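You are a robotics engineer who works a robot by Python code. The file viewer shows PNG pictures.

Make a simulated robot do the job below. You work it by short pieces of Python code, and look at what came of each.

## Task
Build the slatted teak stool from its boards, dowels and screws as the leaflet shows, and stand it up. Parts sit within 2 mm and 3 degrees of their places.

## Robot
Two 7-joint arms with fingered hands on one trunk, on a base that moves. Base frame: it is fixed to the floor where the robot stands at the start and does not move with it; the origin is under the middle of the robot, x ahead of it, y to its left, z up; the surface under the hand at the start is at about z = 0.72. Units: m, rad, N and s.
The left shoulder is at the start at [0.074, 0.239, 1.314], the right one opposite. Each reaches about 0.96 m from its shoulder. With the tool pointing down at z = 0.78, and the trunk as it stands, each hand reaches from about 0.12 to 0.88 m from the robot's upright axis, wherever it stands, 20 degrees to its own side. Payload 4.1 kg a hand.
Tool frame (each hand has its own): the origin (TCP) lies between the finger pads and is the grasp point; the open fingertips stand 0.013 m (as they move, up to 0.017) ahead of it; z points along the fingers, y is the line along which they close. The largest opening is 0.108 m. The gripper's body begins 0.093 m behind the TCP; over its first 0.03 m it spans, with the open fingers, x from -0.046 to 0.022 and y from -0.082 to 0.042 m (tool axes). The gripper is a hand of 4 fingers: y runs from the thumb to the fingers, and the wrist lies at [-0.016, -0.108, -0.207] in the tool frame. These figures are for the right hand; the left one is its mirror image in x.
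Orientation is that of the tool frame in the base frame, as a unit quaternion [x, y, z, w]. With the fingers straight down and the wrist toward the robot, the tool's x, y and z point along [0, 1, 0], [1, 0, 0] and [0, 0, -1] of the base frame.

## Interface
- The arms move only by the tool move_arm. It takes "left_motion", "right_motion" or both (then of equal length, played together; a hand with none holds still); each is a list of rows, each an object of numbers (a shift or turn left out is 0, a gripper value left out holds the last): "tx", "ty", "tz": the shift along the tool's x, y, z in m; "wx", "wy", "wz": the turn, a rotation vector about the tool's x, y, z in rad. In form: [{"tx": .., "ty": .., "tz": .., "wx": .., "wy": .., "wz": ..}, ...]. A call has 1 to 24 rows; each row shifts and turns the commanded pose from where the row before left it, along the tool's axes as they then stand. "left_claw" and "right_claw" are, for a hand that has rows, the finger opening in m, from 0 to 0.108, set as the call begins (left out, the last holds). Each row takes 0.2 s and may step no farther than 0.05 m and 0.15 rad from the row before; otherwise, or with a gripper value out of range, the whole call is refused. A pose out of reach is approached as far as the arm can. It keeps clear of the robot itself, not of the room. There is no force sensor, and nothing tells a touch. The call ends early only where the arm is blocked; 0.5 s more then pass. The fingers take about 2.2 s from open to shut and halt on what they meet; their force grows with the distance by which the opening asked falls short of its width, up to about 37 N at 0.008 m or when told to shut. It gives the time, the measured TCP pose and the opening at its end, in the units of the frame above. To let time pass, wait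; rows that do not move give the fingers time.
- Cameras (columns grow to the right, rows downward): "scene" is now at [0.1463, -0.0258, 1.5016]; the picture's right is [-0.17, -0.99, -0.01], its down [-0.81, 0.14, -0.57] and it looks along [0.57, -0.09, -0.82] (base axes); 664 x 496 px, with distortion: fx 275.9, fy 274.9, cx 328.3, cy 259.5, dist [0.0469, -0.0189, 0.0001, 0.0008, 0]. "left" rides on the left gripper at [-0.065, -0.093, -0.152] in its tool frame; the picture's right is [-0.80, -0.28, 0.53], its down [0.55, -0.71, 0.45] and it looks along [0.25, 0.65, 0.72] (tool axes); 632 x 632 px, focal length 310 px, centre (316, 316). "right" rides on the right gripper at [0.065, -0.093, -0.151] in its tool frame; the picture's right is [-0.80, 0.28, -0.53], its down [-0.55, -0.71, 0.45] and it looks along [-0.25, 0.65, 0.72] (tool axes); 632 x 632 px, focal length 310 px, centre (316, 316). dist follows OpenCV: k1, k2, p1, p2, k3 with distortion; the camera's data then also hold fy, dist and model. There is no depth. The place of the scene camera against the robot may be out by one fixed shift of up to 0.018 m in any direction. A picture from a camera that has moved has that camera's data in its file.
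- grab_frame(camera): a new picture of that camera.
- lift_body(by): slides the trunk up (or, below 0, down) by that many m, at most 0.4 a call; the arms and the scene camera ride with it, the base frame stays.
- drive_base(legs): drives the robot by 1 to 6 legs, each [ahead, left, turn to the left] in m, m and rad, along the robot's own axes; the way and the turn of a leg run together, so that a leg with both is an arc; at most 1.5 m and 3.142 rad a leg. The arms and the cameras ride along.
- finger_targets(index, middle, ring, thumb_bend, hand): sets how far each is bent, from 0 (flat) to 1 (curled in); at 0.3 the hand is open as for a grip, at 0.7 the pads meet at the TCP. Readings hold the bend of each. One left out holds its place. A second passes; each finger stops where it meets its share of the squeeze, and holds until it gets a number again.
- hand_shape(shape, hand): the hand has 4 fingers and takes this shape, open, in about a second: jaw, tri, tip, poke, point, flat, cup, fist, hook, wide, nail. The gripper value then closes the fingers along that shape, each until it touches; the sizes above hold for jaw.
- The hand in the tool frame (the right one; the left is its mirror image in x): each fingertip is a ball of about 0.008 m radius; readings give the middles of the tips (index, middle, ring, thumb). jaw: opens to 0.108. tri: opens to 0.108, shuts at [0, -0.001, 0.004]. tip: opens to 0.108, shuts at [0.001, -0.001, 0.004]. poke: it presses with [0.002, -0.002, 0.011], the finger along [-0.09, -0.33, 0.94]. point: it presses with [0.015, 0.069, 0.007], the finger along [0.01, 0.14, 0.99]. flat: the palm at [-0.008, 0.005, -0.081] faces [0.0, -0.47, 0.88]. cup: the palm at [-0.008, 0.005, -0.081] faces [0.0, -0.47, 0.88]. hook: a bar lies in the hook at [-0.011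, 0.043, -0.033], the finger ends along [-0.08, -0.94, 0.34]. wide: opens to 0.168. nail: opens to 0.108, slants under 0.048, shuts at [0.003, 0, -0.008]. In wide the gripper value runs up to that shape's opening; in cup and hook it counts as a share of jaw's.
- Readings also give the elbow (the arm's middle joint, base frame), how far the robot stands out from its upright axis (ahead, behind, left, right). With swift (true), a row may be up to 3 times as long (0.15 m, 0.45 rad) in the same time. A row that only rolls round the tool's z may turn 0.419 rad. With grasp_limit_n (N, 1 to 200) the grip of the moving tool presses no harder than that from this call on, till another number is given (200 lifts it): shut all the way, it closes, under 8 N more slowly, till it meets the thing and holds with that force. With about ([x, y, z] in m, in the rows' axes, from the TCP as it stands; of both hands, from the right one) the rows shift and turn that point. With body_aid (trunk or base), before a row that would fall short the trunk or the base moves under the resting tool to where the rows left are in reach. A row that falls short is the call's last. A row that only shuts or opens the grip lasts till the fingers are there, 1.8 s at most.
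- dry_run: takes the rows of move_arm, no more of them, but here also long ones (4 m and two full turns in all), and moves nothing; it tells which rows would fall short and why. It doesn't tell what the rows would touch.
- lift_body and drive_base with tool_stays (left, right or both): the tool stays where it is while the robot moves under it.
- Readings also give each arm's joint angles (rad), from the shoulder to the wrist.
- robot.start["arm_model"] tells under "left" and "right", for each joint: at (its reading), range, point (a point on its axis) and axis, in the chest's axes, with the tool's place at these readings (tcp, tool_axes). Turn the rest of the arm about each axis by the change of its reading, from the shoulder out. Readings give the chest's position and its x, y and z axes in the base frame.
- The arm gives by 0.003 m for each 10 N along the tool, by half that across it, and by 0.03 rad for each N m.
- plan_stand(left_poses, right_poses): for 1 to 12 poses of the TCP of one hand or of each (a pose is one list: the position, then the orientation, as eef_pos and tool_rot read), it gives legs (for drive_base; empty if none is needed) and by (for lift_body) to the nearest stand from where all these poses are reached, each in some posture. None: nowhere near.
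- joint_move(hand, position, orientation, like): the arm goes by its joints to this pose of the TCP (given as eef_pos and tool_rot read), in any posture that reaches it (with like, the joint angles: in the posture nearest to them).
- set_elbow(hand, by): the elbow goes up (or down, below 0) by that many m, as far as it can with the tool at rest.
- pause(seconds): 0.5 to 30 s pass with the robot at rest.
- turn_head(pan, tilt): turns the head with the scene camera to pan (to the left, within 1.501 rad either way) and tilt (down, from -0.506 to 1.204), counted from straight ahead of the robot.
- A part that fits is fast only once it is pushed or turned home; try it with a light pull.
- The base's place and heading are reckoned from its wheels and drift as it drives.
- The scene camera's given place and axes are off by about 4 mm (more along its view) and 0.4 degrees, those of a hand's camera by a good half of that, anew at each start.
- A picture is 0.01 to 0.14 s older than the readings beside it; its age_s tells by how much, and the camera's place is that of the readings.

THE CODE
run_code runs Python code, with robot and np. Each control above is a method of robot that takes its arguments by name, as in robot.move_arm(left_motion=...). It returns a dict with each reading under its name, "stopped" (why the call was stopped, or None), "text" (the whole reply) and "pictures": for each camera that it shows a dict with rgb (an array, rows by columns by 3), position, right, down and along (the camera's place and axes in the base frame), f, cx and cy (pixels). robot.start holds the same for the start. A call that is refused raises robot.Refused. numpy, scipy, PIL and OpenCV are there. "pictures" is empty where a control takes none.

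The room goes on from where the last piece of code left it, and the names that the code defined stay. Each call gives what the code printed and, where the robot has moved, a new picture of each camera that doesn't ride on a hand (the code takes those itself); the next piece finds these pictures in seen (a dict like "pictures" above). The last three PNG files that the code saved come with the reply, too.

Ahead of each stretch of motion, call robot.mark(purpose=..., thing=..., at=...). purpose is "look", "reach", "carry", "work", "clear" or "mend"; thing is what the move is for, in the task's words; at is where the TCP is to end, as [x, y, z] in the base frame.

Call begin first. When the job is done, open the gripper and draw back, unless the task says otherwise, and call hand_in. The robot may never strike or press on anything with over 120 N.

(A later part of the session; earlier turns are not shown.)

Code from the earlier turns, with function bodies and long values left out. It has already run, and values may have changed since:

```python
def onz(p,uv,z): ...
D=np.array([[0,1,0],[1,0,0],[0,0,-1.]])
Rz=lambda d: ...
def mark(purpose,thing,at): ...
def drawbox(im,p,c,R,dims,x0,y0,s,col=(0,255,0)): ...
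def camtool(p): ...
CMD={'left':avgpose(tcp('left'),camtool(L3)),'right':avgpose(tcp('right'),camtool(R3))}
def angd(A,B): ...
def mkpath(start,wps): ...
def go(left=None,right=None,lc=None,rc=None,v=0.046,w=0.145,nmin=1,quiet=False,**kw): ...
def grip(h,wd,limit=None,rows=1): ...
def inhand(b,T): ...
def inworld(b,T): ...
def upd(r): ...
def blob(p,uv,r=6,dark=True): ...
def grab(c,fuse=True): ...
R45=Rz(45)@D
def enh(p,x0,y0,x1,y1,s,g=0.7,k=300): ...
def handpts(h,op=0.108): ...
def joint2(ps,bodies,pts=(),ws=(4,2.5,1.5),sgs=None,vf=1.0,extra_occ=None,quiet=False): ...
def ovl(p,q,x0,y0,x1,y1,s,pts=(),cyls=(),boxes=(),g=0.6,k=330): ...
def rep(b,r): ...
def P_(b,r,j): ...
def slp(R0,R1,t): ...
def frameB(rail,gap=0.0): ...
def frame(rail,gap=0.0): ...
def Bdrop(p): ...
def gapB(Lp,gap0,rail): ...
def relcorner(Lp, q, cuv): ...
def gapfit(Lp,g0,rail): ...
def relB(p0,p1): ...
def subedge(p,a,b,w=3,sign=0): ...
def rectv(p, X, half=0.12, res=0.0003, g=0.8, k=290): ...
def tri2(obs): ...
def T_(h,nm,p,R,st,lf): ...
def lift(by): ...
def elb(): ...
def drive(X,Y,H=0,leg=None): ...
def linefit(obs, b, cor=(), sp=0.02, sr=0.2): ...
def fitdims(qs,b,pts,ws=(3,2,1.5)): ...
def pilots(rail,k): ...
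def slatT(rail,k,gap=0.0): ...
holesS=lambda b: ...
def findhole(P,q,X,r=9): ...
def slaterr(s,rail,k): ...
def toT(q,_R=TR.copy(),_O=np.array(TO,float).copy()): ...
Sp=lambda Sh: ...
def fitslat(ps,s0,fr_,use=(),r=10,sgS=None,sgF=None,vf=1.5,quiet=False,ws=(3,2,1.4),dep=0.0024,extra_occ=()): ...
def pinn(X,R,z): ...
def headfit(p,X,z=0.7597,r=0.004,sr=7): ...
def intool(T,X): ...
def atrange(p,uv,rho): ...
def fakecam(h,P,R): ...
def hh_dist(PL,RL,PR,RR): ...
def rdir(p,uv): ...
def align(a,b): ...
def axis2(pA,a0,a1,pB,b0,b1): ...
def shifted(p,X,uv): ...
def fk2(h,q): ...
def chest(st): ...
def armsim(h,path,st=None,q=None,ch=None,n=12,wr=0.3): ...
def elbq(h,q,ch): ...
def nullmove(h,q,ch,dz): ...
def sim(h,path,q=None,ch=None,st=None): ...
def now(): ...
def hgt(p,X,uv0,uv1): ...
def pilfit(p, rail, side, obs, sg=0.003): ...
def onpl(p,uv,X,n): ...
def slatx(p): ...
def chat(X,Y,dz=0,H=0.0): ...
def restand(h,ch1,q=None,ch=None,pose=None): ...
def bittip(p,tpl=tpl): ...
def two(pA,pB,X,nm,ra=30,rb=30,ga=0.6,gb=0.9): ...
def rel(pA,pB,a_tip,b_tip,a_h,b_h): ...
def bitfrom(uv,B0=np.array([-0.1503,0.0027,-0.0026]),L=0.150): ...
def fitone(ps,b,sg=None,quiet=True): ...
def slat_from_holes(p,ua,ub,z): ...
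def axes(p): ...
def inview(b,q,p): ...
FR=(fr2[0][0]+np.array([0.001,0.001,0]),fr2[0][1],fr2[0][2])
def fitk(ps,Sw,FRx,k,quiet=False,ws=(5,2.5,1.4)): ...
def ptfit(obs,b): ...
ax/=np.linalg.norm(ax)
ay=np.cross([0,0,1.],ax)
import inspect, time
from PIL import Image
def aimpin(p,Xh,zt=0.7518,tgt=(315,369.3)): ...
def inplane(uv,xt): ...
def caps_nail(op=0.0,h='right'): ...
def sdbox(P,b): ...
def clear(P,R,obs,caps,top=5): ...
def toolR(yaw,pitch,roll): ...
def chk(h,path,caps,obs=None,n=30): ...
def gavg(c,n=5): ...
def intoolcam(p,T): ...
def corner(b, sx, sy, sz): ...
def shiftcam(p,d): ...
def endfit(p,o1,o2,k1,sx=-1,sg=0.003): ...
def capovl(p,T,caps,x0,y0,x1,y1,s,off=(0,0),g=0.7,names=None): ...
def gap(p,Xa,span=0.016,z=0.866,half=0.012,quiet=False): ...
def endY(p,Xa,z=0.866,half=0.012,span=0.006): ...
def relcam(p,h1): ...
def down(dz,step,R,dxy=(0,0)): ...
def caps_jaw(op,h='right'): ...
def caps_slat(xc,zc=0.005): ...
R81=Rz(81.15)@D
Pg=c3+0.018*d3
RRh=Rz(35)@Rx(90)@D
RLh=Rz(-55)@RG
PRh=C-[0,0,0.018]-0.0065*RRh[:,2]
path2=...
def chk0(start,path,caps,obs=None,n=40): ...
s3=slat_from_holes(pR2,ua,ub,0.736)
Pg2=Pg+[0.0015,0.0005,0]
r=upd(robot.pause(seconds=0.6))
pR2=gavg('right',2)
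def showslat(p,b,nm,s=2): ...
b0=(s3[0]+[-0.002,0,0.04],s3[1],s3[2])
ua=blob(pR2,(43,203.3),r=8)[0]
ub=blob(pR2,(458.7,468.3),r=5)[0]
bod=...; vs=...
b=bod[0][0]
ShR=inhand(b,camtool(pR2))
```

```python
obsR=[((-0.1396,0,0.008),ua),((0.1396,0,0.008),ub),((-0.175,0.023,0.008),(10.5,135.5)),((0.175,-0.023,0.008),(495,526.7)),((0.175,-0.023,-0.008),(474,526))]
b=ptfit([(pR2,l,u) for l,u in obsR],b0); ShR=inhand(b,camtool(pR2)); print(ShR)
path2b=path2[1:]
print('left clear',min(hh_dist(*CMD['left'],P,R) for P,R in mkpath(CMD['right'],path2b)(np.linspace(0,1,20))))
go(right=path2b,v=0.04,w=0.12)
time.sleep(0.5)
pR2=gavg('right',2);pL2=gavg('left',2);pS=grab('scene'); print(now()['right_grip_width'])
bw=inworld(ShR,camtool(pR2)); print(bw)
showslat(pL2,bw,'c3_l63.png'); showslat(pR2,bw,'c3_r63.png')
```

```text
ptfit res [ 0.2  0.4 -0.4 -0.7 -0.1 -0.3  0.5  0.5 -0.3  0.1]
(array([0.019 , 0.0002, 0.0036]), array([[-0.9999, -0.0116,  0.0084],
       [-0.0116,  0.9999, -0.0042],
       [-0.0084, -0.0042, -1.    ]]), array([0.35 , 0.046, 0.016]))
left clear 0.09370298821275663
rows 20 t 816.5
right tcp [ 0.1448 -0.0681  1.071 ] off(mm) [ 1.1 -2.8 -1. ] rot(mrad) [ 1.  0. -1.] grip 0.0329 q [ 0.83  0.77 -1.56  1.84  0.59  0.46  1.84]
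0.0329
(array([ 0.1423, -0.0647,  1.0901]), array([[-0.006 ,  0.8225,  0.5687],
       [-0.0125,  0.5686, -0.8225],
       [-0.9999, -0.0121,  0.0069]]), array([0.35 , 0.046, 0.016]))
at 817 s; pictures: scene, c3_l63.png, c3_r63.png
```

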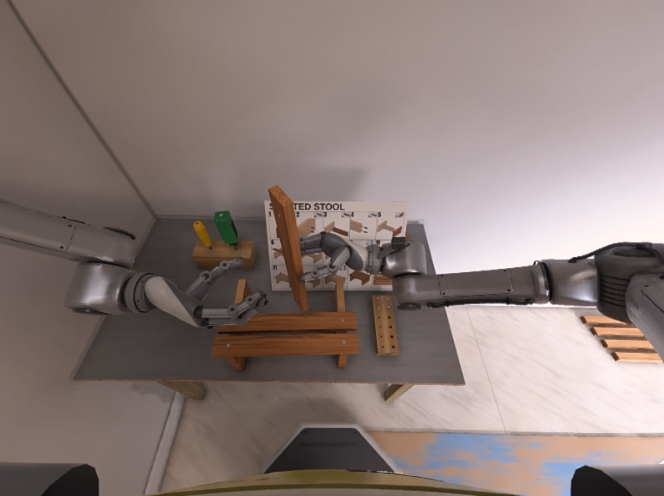

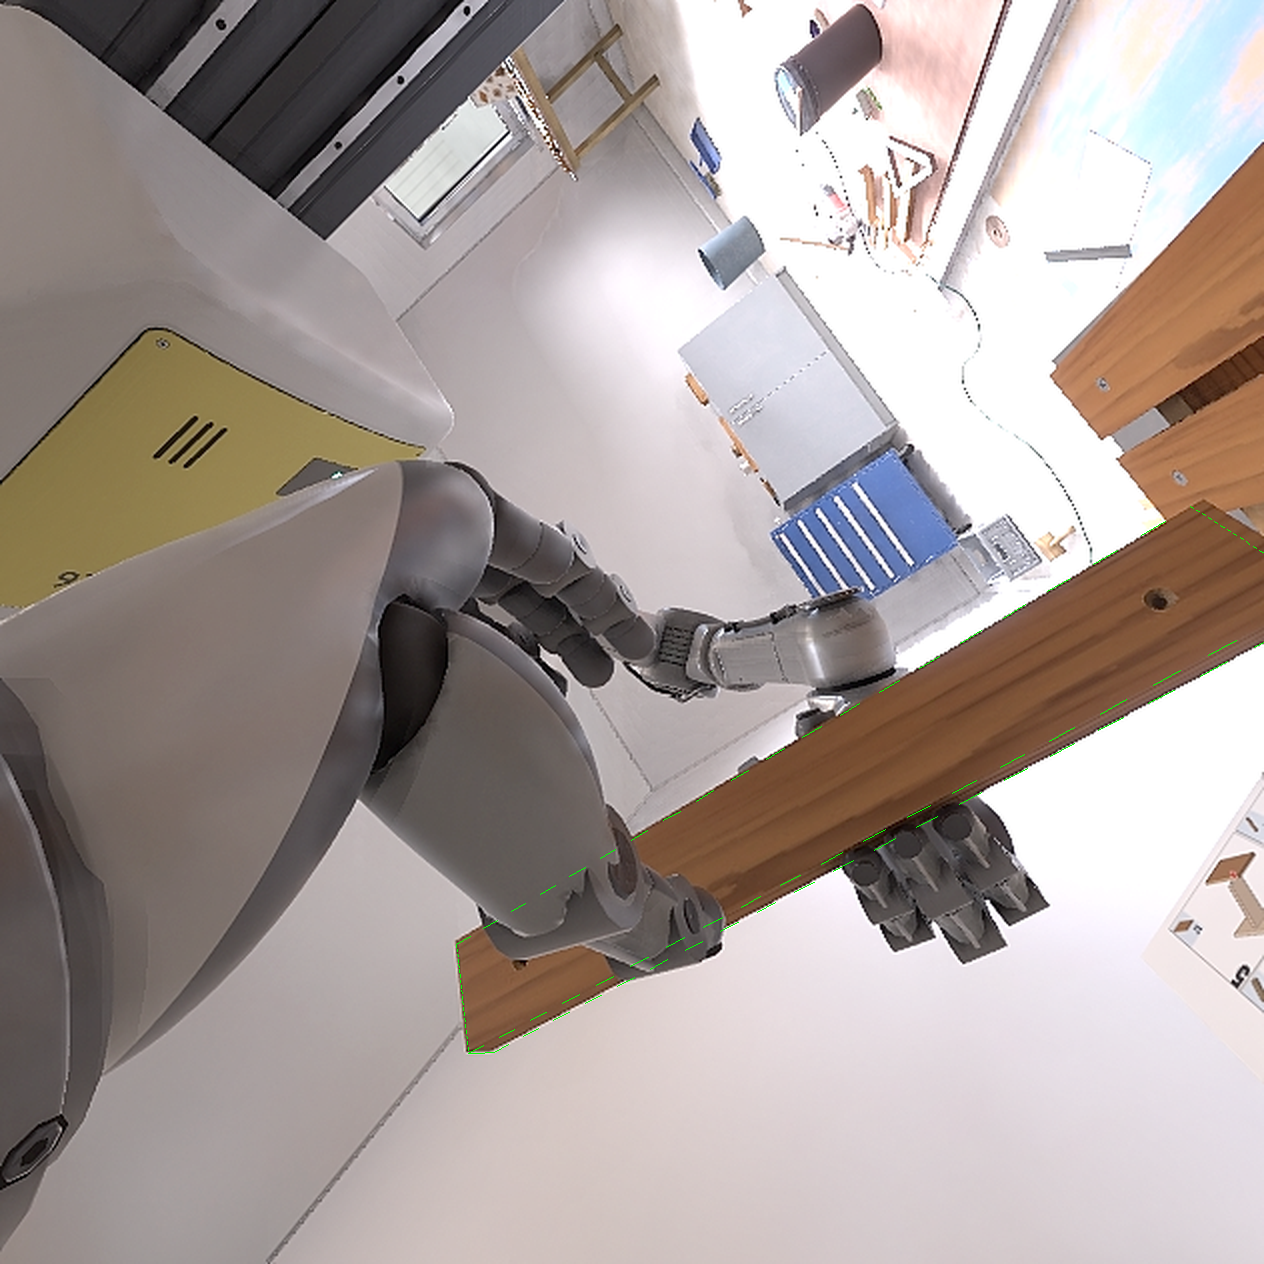

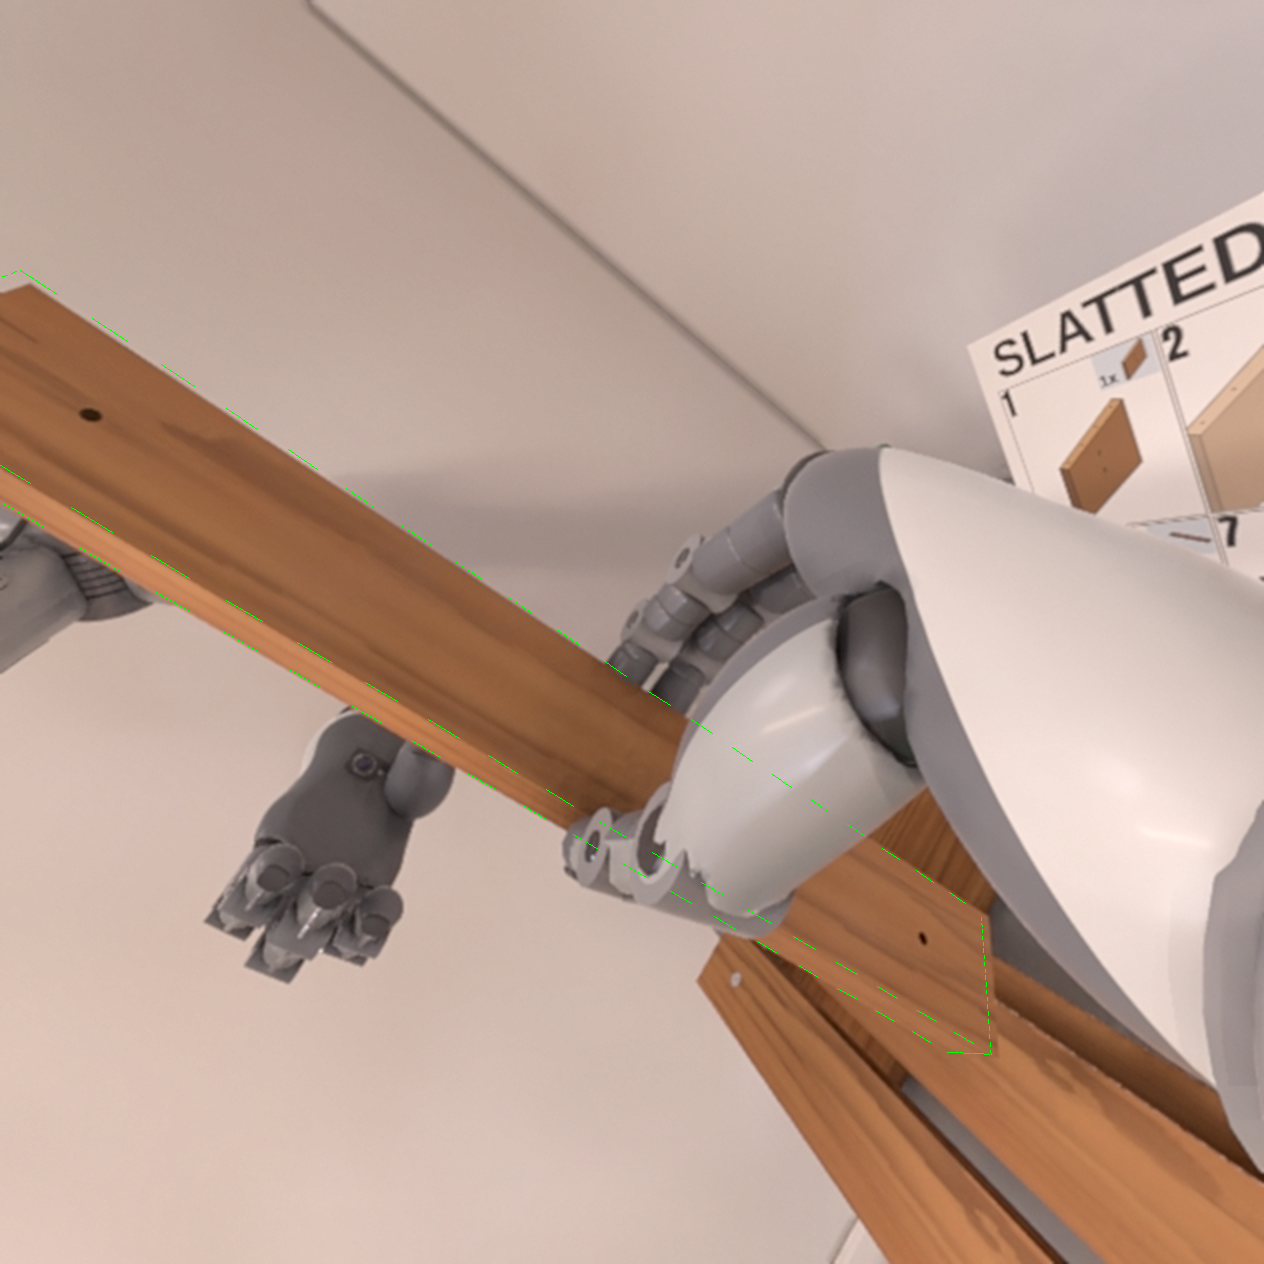

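```python
Tl=camtool(pL2); offL=Tl[0]-CMD['left'][0]; print(offL)
RLr=np.column_stack([-bw[1][:,0],-bw[1][:,1],bw[1][:,2]]); print(np.linalg.det(RLr),angd(RLr,RLh))
PLr=bw[0]+0.0175*RLr[:,0]-0.003*RLr[:,2]
mark('reach','slat',PLr)
go(left=[(PLr-0.6*offL,RLr)],lc=0.07,v=0.022)
time.sleep(0.5)
pR2=gavg('right',2);pL2=gavg('left',2)
bw=inworld(ShR,camtool(pR2)); print(inhand(bw,camtool(pL2)))
showslat(pL2,bw,'c3_l64.png'); showslat(pR2,bw,'c3_r64.png')
```

```text
[-0.0022 -0.0003 -0.0012]
0.9999999999999979 0.015131136616515618
rows 6 t 818.2
left tcp [ 0.1369 -0.062   1.108 ] off(mm) [-5.2 -0.2 -0.3] rot(mrad) [ 8.  1. -6.] grip 0.0706 q [ 1.46  1.07 -2.17  1.93 -2.32 -0.92  1.89]
(array([-0.0182, -0.003 ,  0.0055]), array([[-0.9999, -0.0053,  0.01  ],
       [ 0.0053, -1.    , -0.004 ],
       [ 0.01  , -0.0039,  0.9999]]), array([0.35 , 0.046, 0.016]))
at 818 s; pictures: scene, c3_l64.png, c3_r64.png
```

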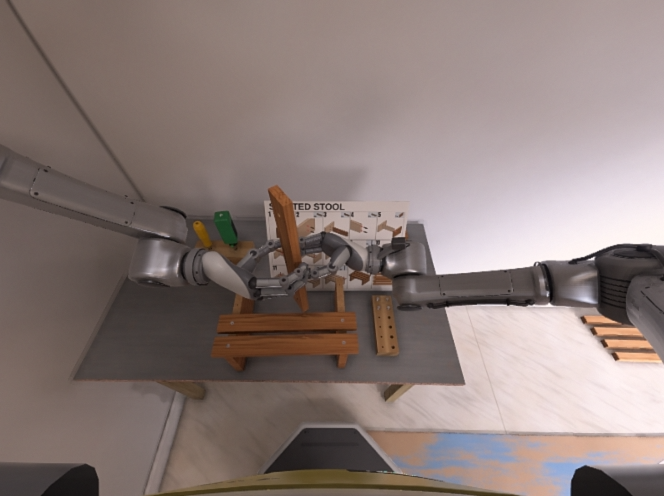

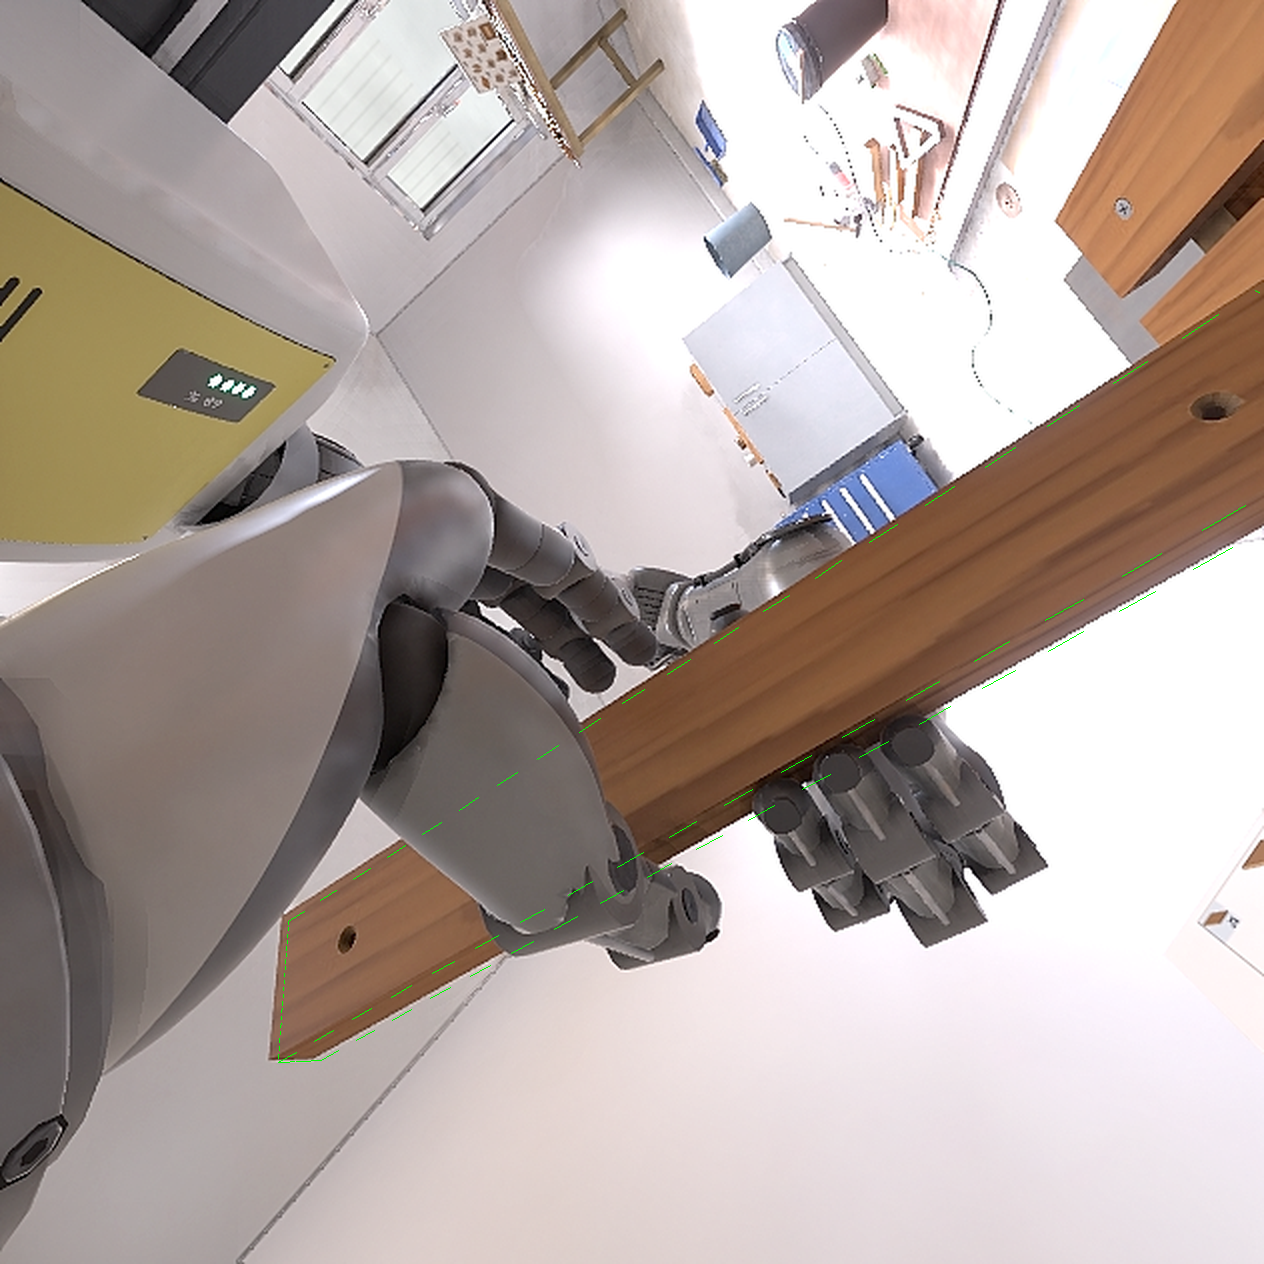

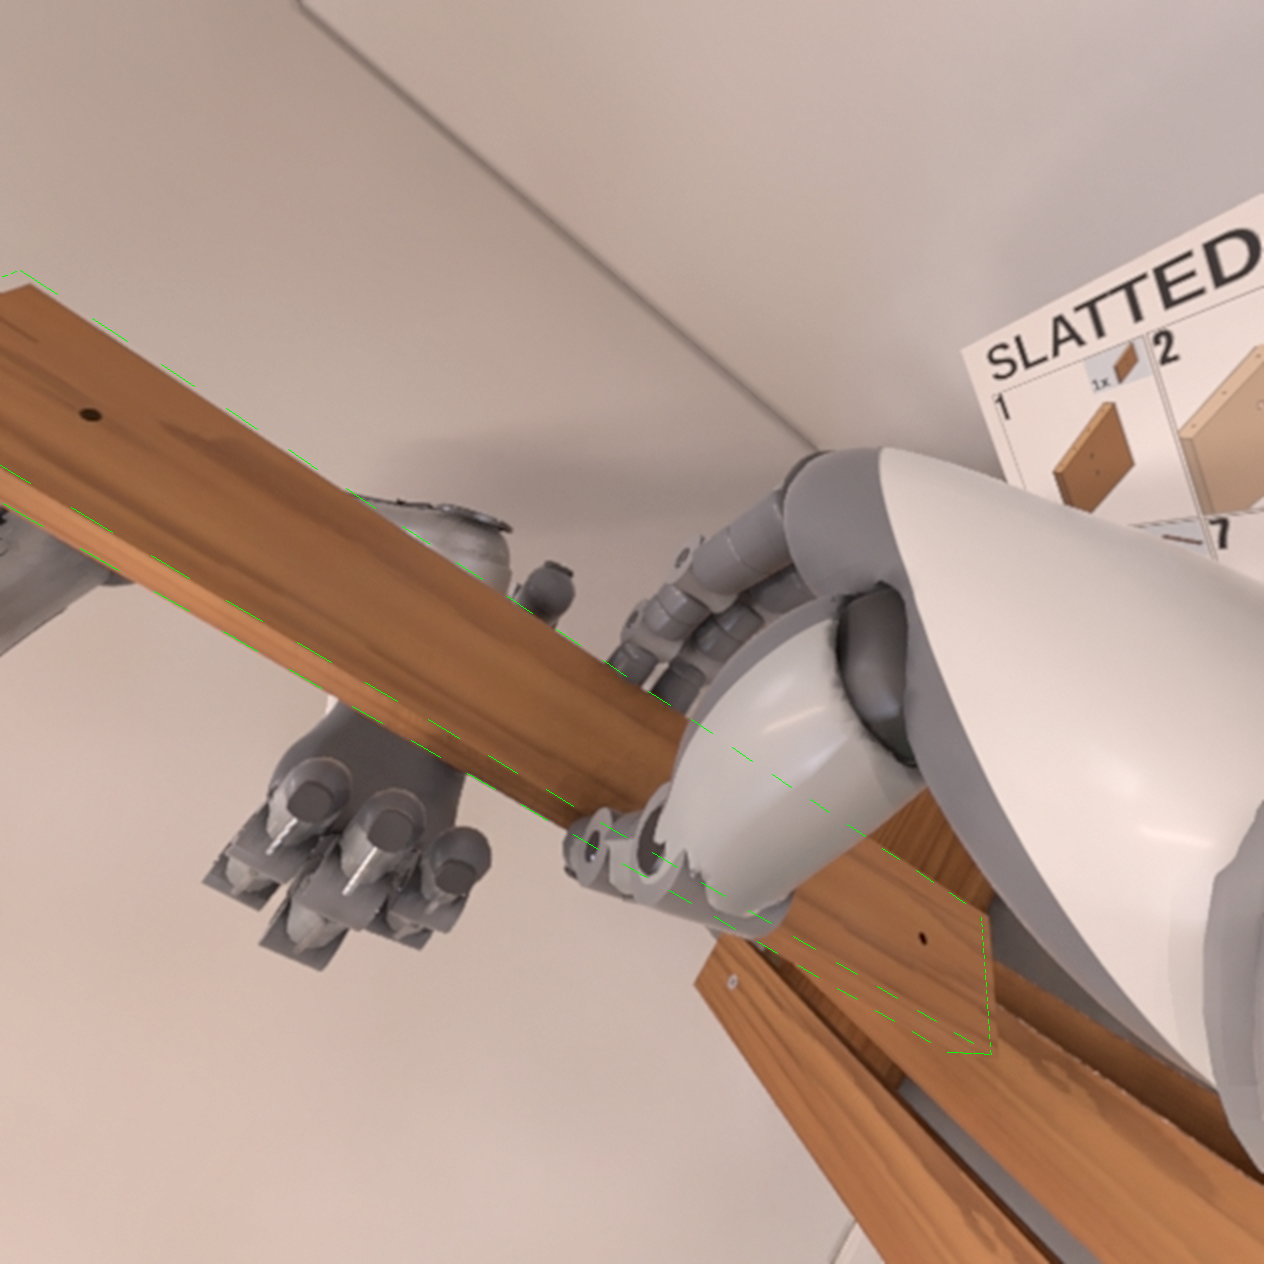

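```python
obsL=[((0.1396,0,-0.008),(607.5,202.7)),((-0.1396,0,-0.008),(173,469)),((-0.175,-0.023,-0.008),(141.3,456.3)),((-0.175,0.023,-0.008),(134.3,528.8)),((-0.175,0.023,0.008),(157.3,528.8))]
bl=ptfit([(pL2,l,u) for l,u in obsL],bw); ShL=inhand(bl,camtool(pL2)); print(ShL)
print(now()['left_fingertips'])
W=Image.new('RGB',(1440,720)); W.paste(enh(pL2,115,440,215,540,7),(0,0)); W.paste(enh(pL2,560,160,632,250,8),(720,0)); W.save('c3_l65.png')
```

```text
ptfit res [ 0.  -0.   0.4 -0.1 -0.   0.9  0.1  0.  -0.6 -0.7]
(array([-0.0214, -0.0039, -0.    ]), array([[-1.    ,  0.0026,  0.0079],
       [-0.0026, -0.9999, -0.0121],
       [ 0.0078, -0.0121,  0.9999]]), array([0.35 , 0.046, 0.016]))
[[-0.0089, 0.0419, 0.0045], [0.0103, 0.0432, 0.0046], [0.0263, 0.043, 0.0003], [0.006, -0.0432, 0.0035]]
at 818 s; pictures: c3_l65.png
```

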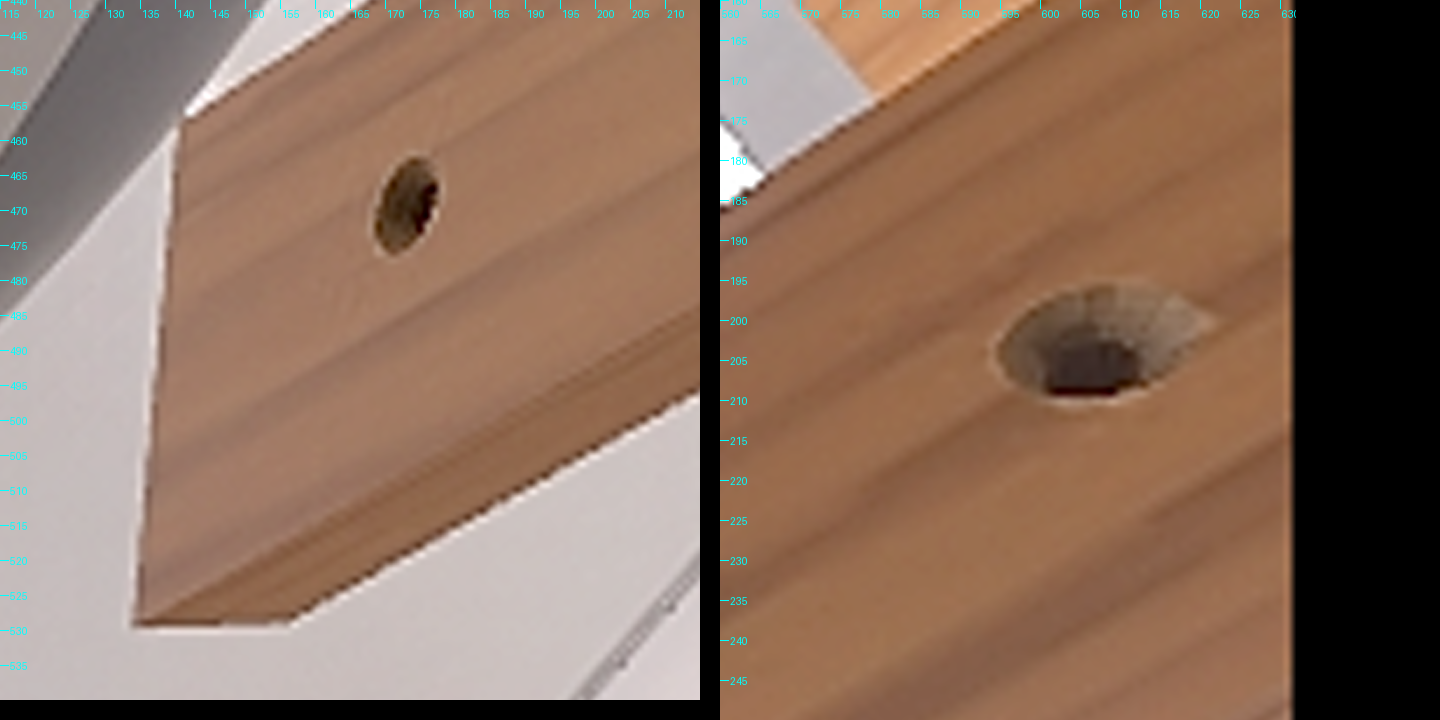

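```python
P0=CMD['left'][0].copy()
go(left=[(P0+RLr@np.array([-0.0012,-0.0032,0.0]),RLr)])
r=grip('left',0.025,limit=200)
r=upd(robot.pause(seconds=0.6)); print(r['left_grip_width'],r['left_fingertips'],r['right_grip_width'])
pR2=gavg('right',1);pL2=gavg('left',1)
W=Image.new('RGB',(1440,720)); W.paste(enh(pL2,240,280,480,520,3),(0,0)); W.paste(enh(pR2,120,240,360,480,3),(720,0)); W.save('c3_l66.png')
```

```text
rows 1 t 818.9
left tcp [ 0.1395 -0.0608  1.1063] off(mm) [-5.3 -0.8 -0.8] rot(mrad) [ 8.  1. -6.] grip 0.0706 q [ 1.45  1.06 -2.17  1.92 -2.33 -0.93  1.9 ]
left grip 0.0335 bend [0.56, 0.56, 0.56, 0.55] tips [[-0.0096, 0.0269, 0.0042], [0.0105, 0.027, 0.0039], [0.0268, 0.0268, -0.0003], [0.0021, -0.0289, 0.0031]]
0.0322 [[-0.0076, 0.0271, 0.0048], [0.0105, 0.027, 0.0039], [0.0268, 0.0268, -0.0003], [0.0021, -0.0289, 0.0031]] 0.0329
at 821 s; pictures: scene, c3_l66.png
```

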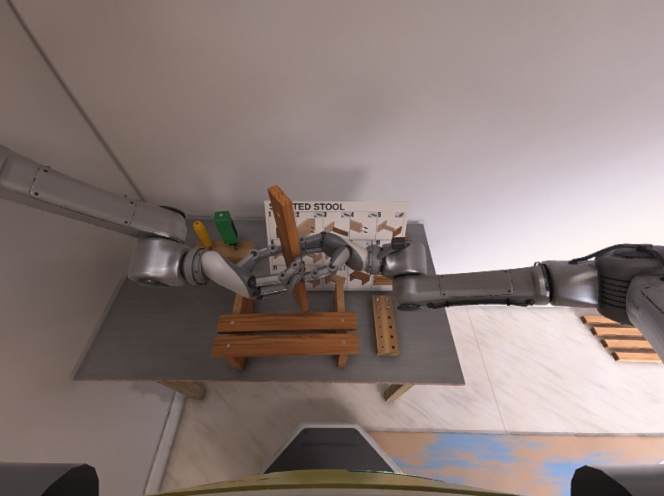

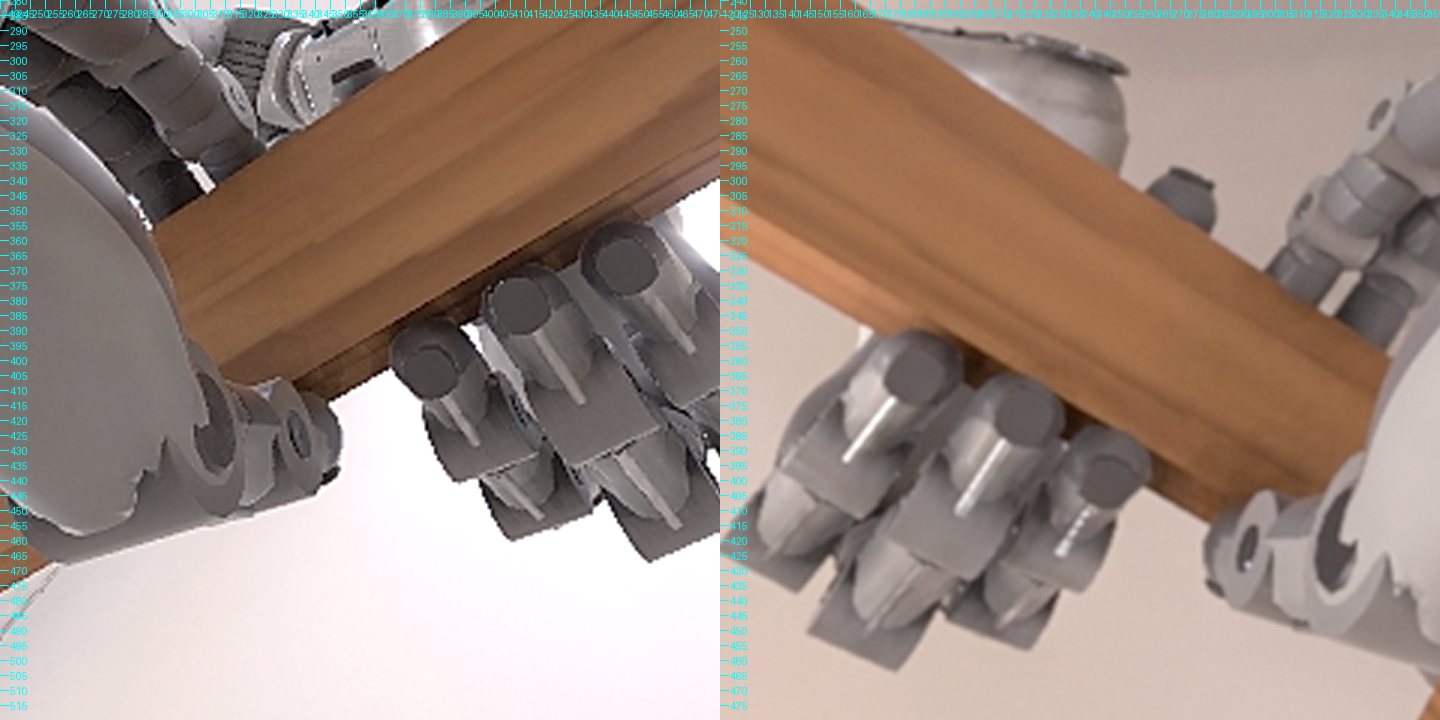

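```python
mark('clear','slat',[0.19,-0.32,0.93])
grip('right',0.07)
P0=CMD['right'][0].copy()
pR_=[(P0-0.075*RRh[:,2],RRh),(np.array([0.195,-0.24,1.03]),slp(RRh,R45,0.5)),(np.array([0.185,-0.325,0.925]),R45)]
chk('right',pR_,caps_jaw(0.07)); sim('right',pR_,st=now())
go(right=pR_)
pL2=gavg('left',1); print(now()['left_grip_width'])
W=Image.new('RGB',(1440,720)); W.paste(enh(pL2,115,440,215,540,7),(0,0)); W.paste(enh(pL2,560,160,632,250,8),(720,0)); W.save('c3_l67.png')
ang3=np.degrees(np.arctan2(ax[1],ax[0])); RD=Rz(ang3)@D
S3T=slatT(FR,2,0.012); print(S3T)
Pl=S3T[0]+0.019*ay+[0,0,0.003+0.03]
pL_=[(np.array([0.16,-0.04,1.08]),slp(RLr,RD,0.45)),(np.array([0.175,-0.015,0.98]),slp(RLr,RD,0.9)),(Pl,RD)]
chk('left',pL_,caps_jaw(0.046,'left')+caps_slat(-0.02,0.003)); sim('left',pL_,st=now())
rp=handpts('right',0.07)@R45.T+CMD['right'][0]
print('to right hand',min(np.linalg.norm((P+R@np.array([-0.195,0,0]))-rp,axis=1).min() for P,R in mkpath(CMD['left'],pL_)(np.linspace(0,1,30))))
```

```text
right grip 0.0711 bend [0.44, 0.44, 0.44, 0.44] tips [[0.0085, 0.0428, 0.0047], [-0.0099, 0.0429, 0.004], [-0.0277, 0.0434, 0.0006], [-0.0049, -0.0422, 0.0027]]
[((112.8, 'f1', 's2'), np.float64(1.0)), ((115.6, 'f1', 's2'), np.float64(0.97)), ((119.4, 'f1', 's2'), np.float64(0.93)), ((123.9, 'f1', 's2'), np.float64(0.9)), ((129.0, 'f1', 's2'), np.float64(0.86)), ((134.6, 'f1', 's2'), np.float64(0.83))]
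  [ 0.187 -0.127  1.072] [ 0.93  0.85 -1.66  1.69  0.56  0.7   1.97] elb [ 0.051 -0.583  1.249] wr [ 0.22 -0.36  1.06] mg 0.82 j4
  [ 0.195 -0.24   1.03 ] [ 1.17  1.13 -1.88  1.84  0.19  0.35  1.86] elb [ 0.034 -0.634  1.366] wr [ 0.21 -0.43  1.16] mg 0.67 j4
  [ 0.185 -0.325  0.925] [ 1.18  1.14 -2.07  2.   -0.19 -0.37  1.65] elb [ 0.031 -0.637  1.364] wr [ 0.12 -0.41  1.13] mg 0.50 j3
rows 14 t 827.7
right tcp [ 0.1851 -0.3268  0.9264] off(mm) [ 0.1 -1.8  1.4] rot(mrad) [-4. -4. -1.] grip 0.0711 q [ 1.18  1.13 -2.07  2.04 -0.19 -0.42  1.64]
0.0316
(array([ 0.1707, -0.027 ,  0.8704]), array([[-0.0385, -0.9993, -0.0024],
       [ 0.9993, -0.0385, -0.0035],
       [ 0.0034, -0.0025,  1.    ]]), [0.35, 0.046, 0.016])
[((24.3, 'th1', 's2'), np.float64(1.0)), ((42.7, 'slat', 's2'), np.float64(0.07)), ((42.9, 'slat', 's2'), np.float64(0.1)), ((43.6, 'slat', 's2'), np.float64(0.14)), ((44.0, 'slat', 's2'), np.float64(0.03)), ((44.2, 'slat', 's2'), np.float64(0.0))]
  [ 0.16 -0.04  1.08] [ 1.01  1.09 -1.94  2.24 -1.15 -1.    1.5 ] elb [0.022 0.393 1.288] wr [-0.02  0.1   1.13] mg 0.27 j4
  [ 0.175 -0.015  0.98 ] [ 0.87  0.86 -1.64  2.32 -0.04 -1.52  1.68] elb [0.04  0.34  1.213] wr [0.03 0.01 1.16] mg 0.19 j4
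  [ 0.17  -0.008  0.903] [ 0.79  0.8  -1.6   2.17  0.11 -1.46  1.79] elb [0.027 0.331 1.18 ] wr [0.06 0.   1.11] mg 0.35 j4
to right hand 0.09010846238450863
at 828 s; pictures: scene, c3_l67.png
```

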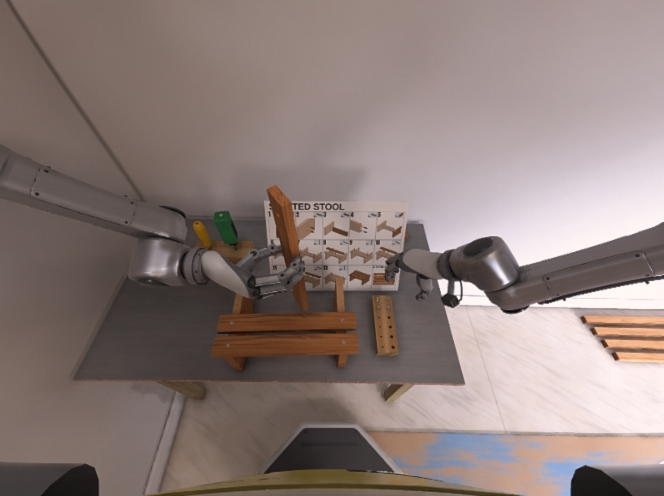

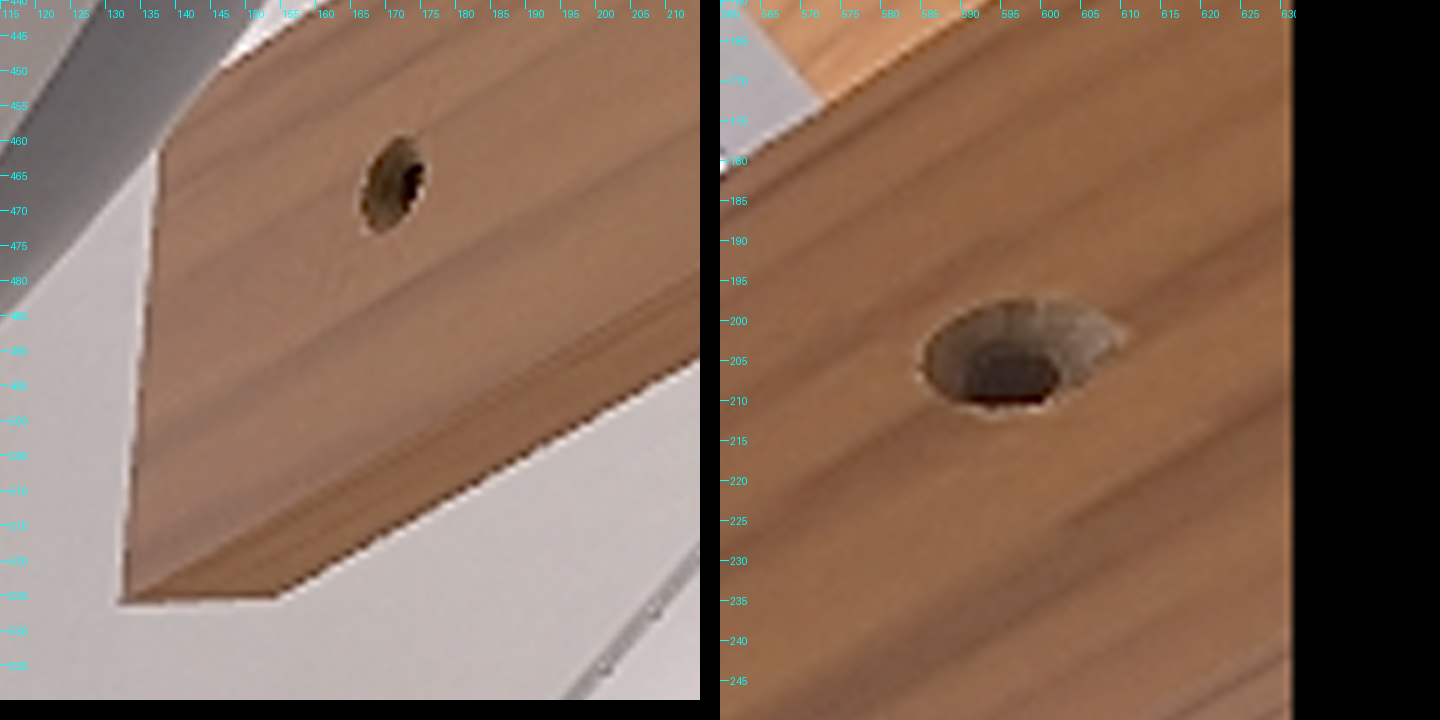

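```python
Pl=slatT(FR,2,0)[0]+0.012*ax+0.019*ay+[0,0,0.025]
pL_=[(np.array([0.175,-0.04,1.08]),slp(RLr,RD,0.45)),(np.array([0.19,-0.015,0.97]),slp(RLr,RD,0.92)),(Pl,RD)]
chk('left',pL_,caps_jaw(0.046,'left')+caps_slat(-0.02,0.003))
mark('carry','slat',Pl-[0,0,0.022])
go(left=pL_,v=0.035,w=0.12)
time.sleep(0.5)
pR2=gavg('right',2);pL2=gavg('left',2); print(now()['left_grip_width']); elb()
Image.fromarray(pL2['rgb']).resize((1264,1264),Image.LANCZOS).save('c3_l68.png')
enh(pR2,0,40,330,370,4,g=0.8).save('c3_r68.png')
```

```text
[((11.3, 'th1', 's2'), np.float64(1.0)), ((42.7, 'slat', 's2'), np.float64(0.07)), ((42.9, 'slat', 's2'), np.float64(0.1)), ((43.4, 'th1', 's2'), np.float64(0.97)), ((43.7, 'slat', 's2'), np.float64(0.14)), ((44.2, 'slat', 's2'), np.float64(0.0))]
rows 25 t 835.2
left tcp [ 0.1805 -0.0082  0.8813] off(mm) [-1.6 -0.6 -2. ] rot(mrad) [-1. -2. -6.] grip 0.0326 q [ 0.86  0.82 -1.74  2.11  0.08 -1.36  1.92]
0.0326
elbows [0.034 0.303 1.202] [ 0.026 -0.68   1.338]
at 835 s; pictures: scene, c3_l68.png, c3_r68.png
```

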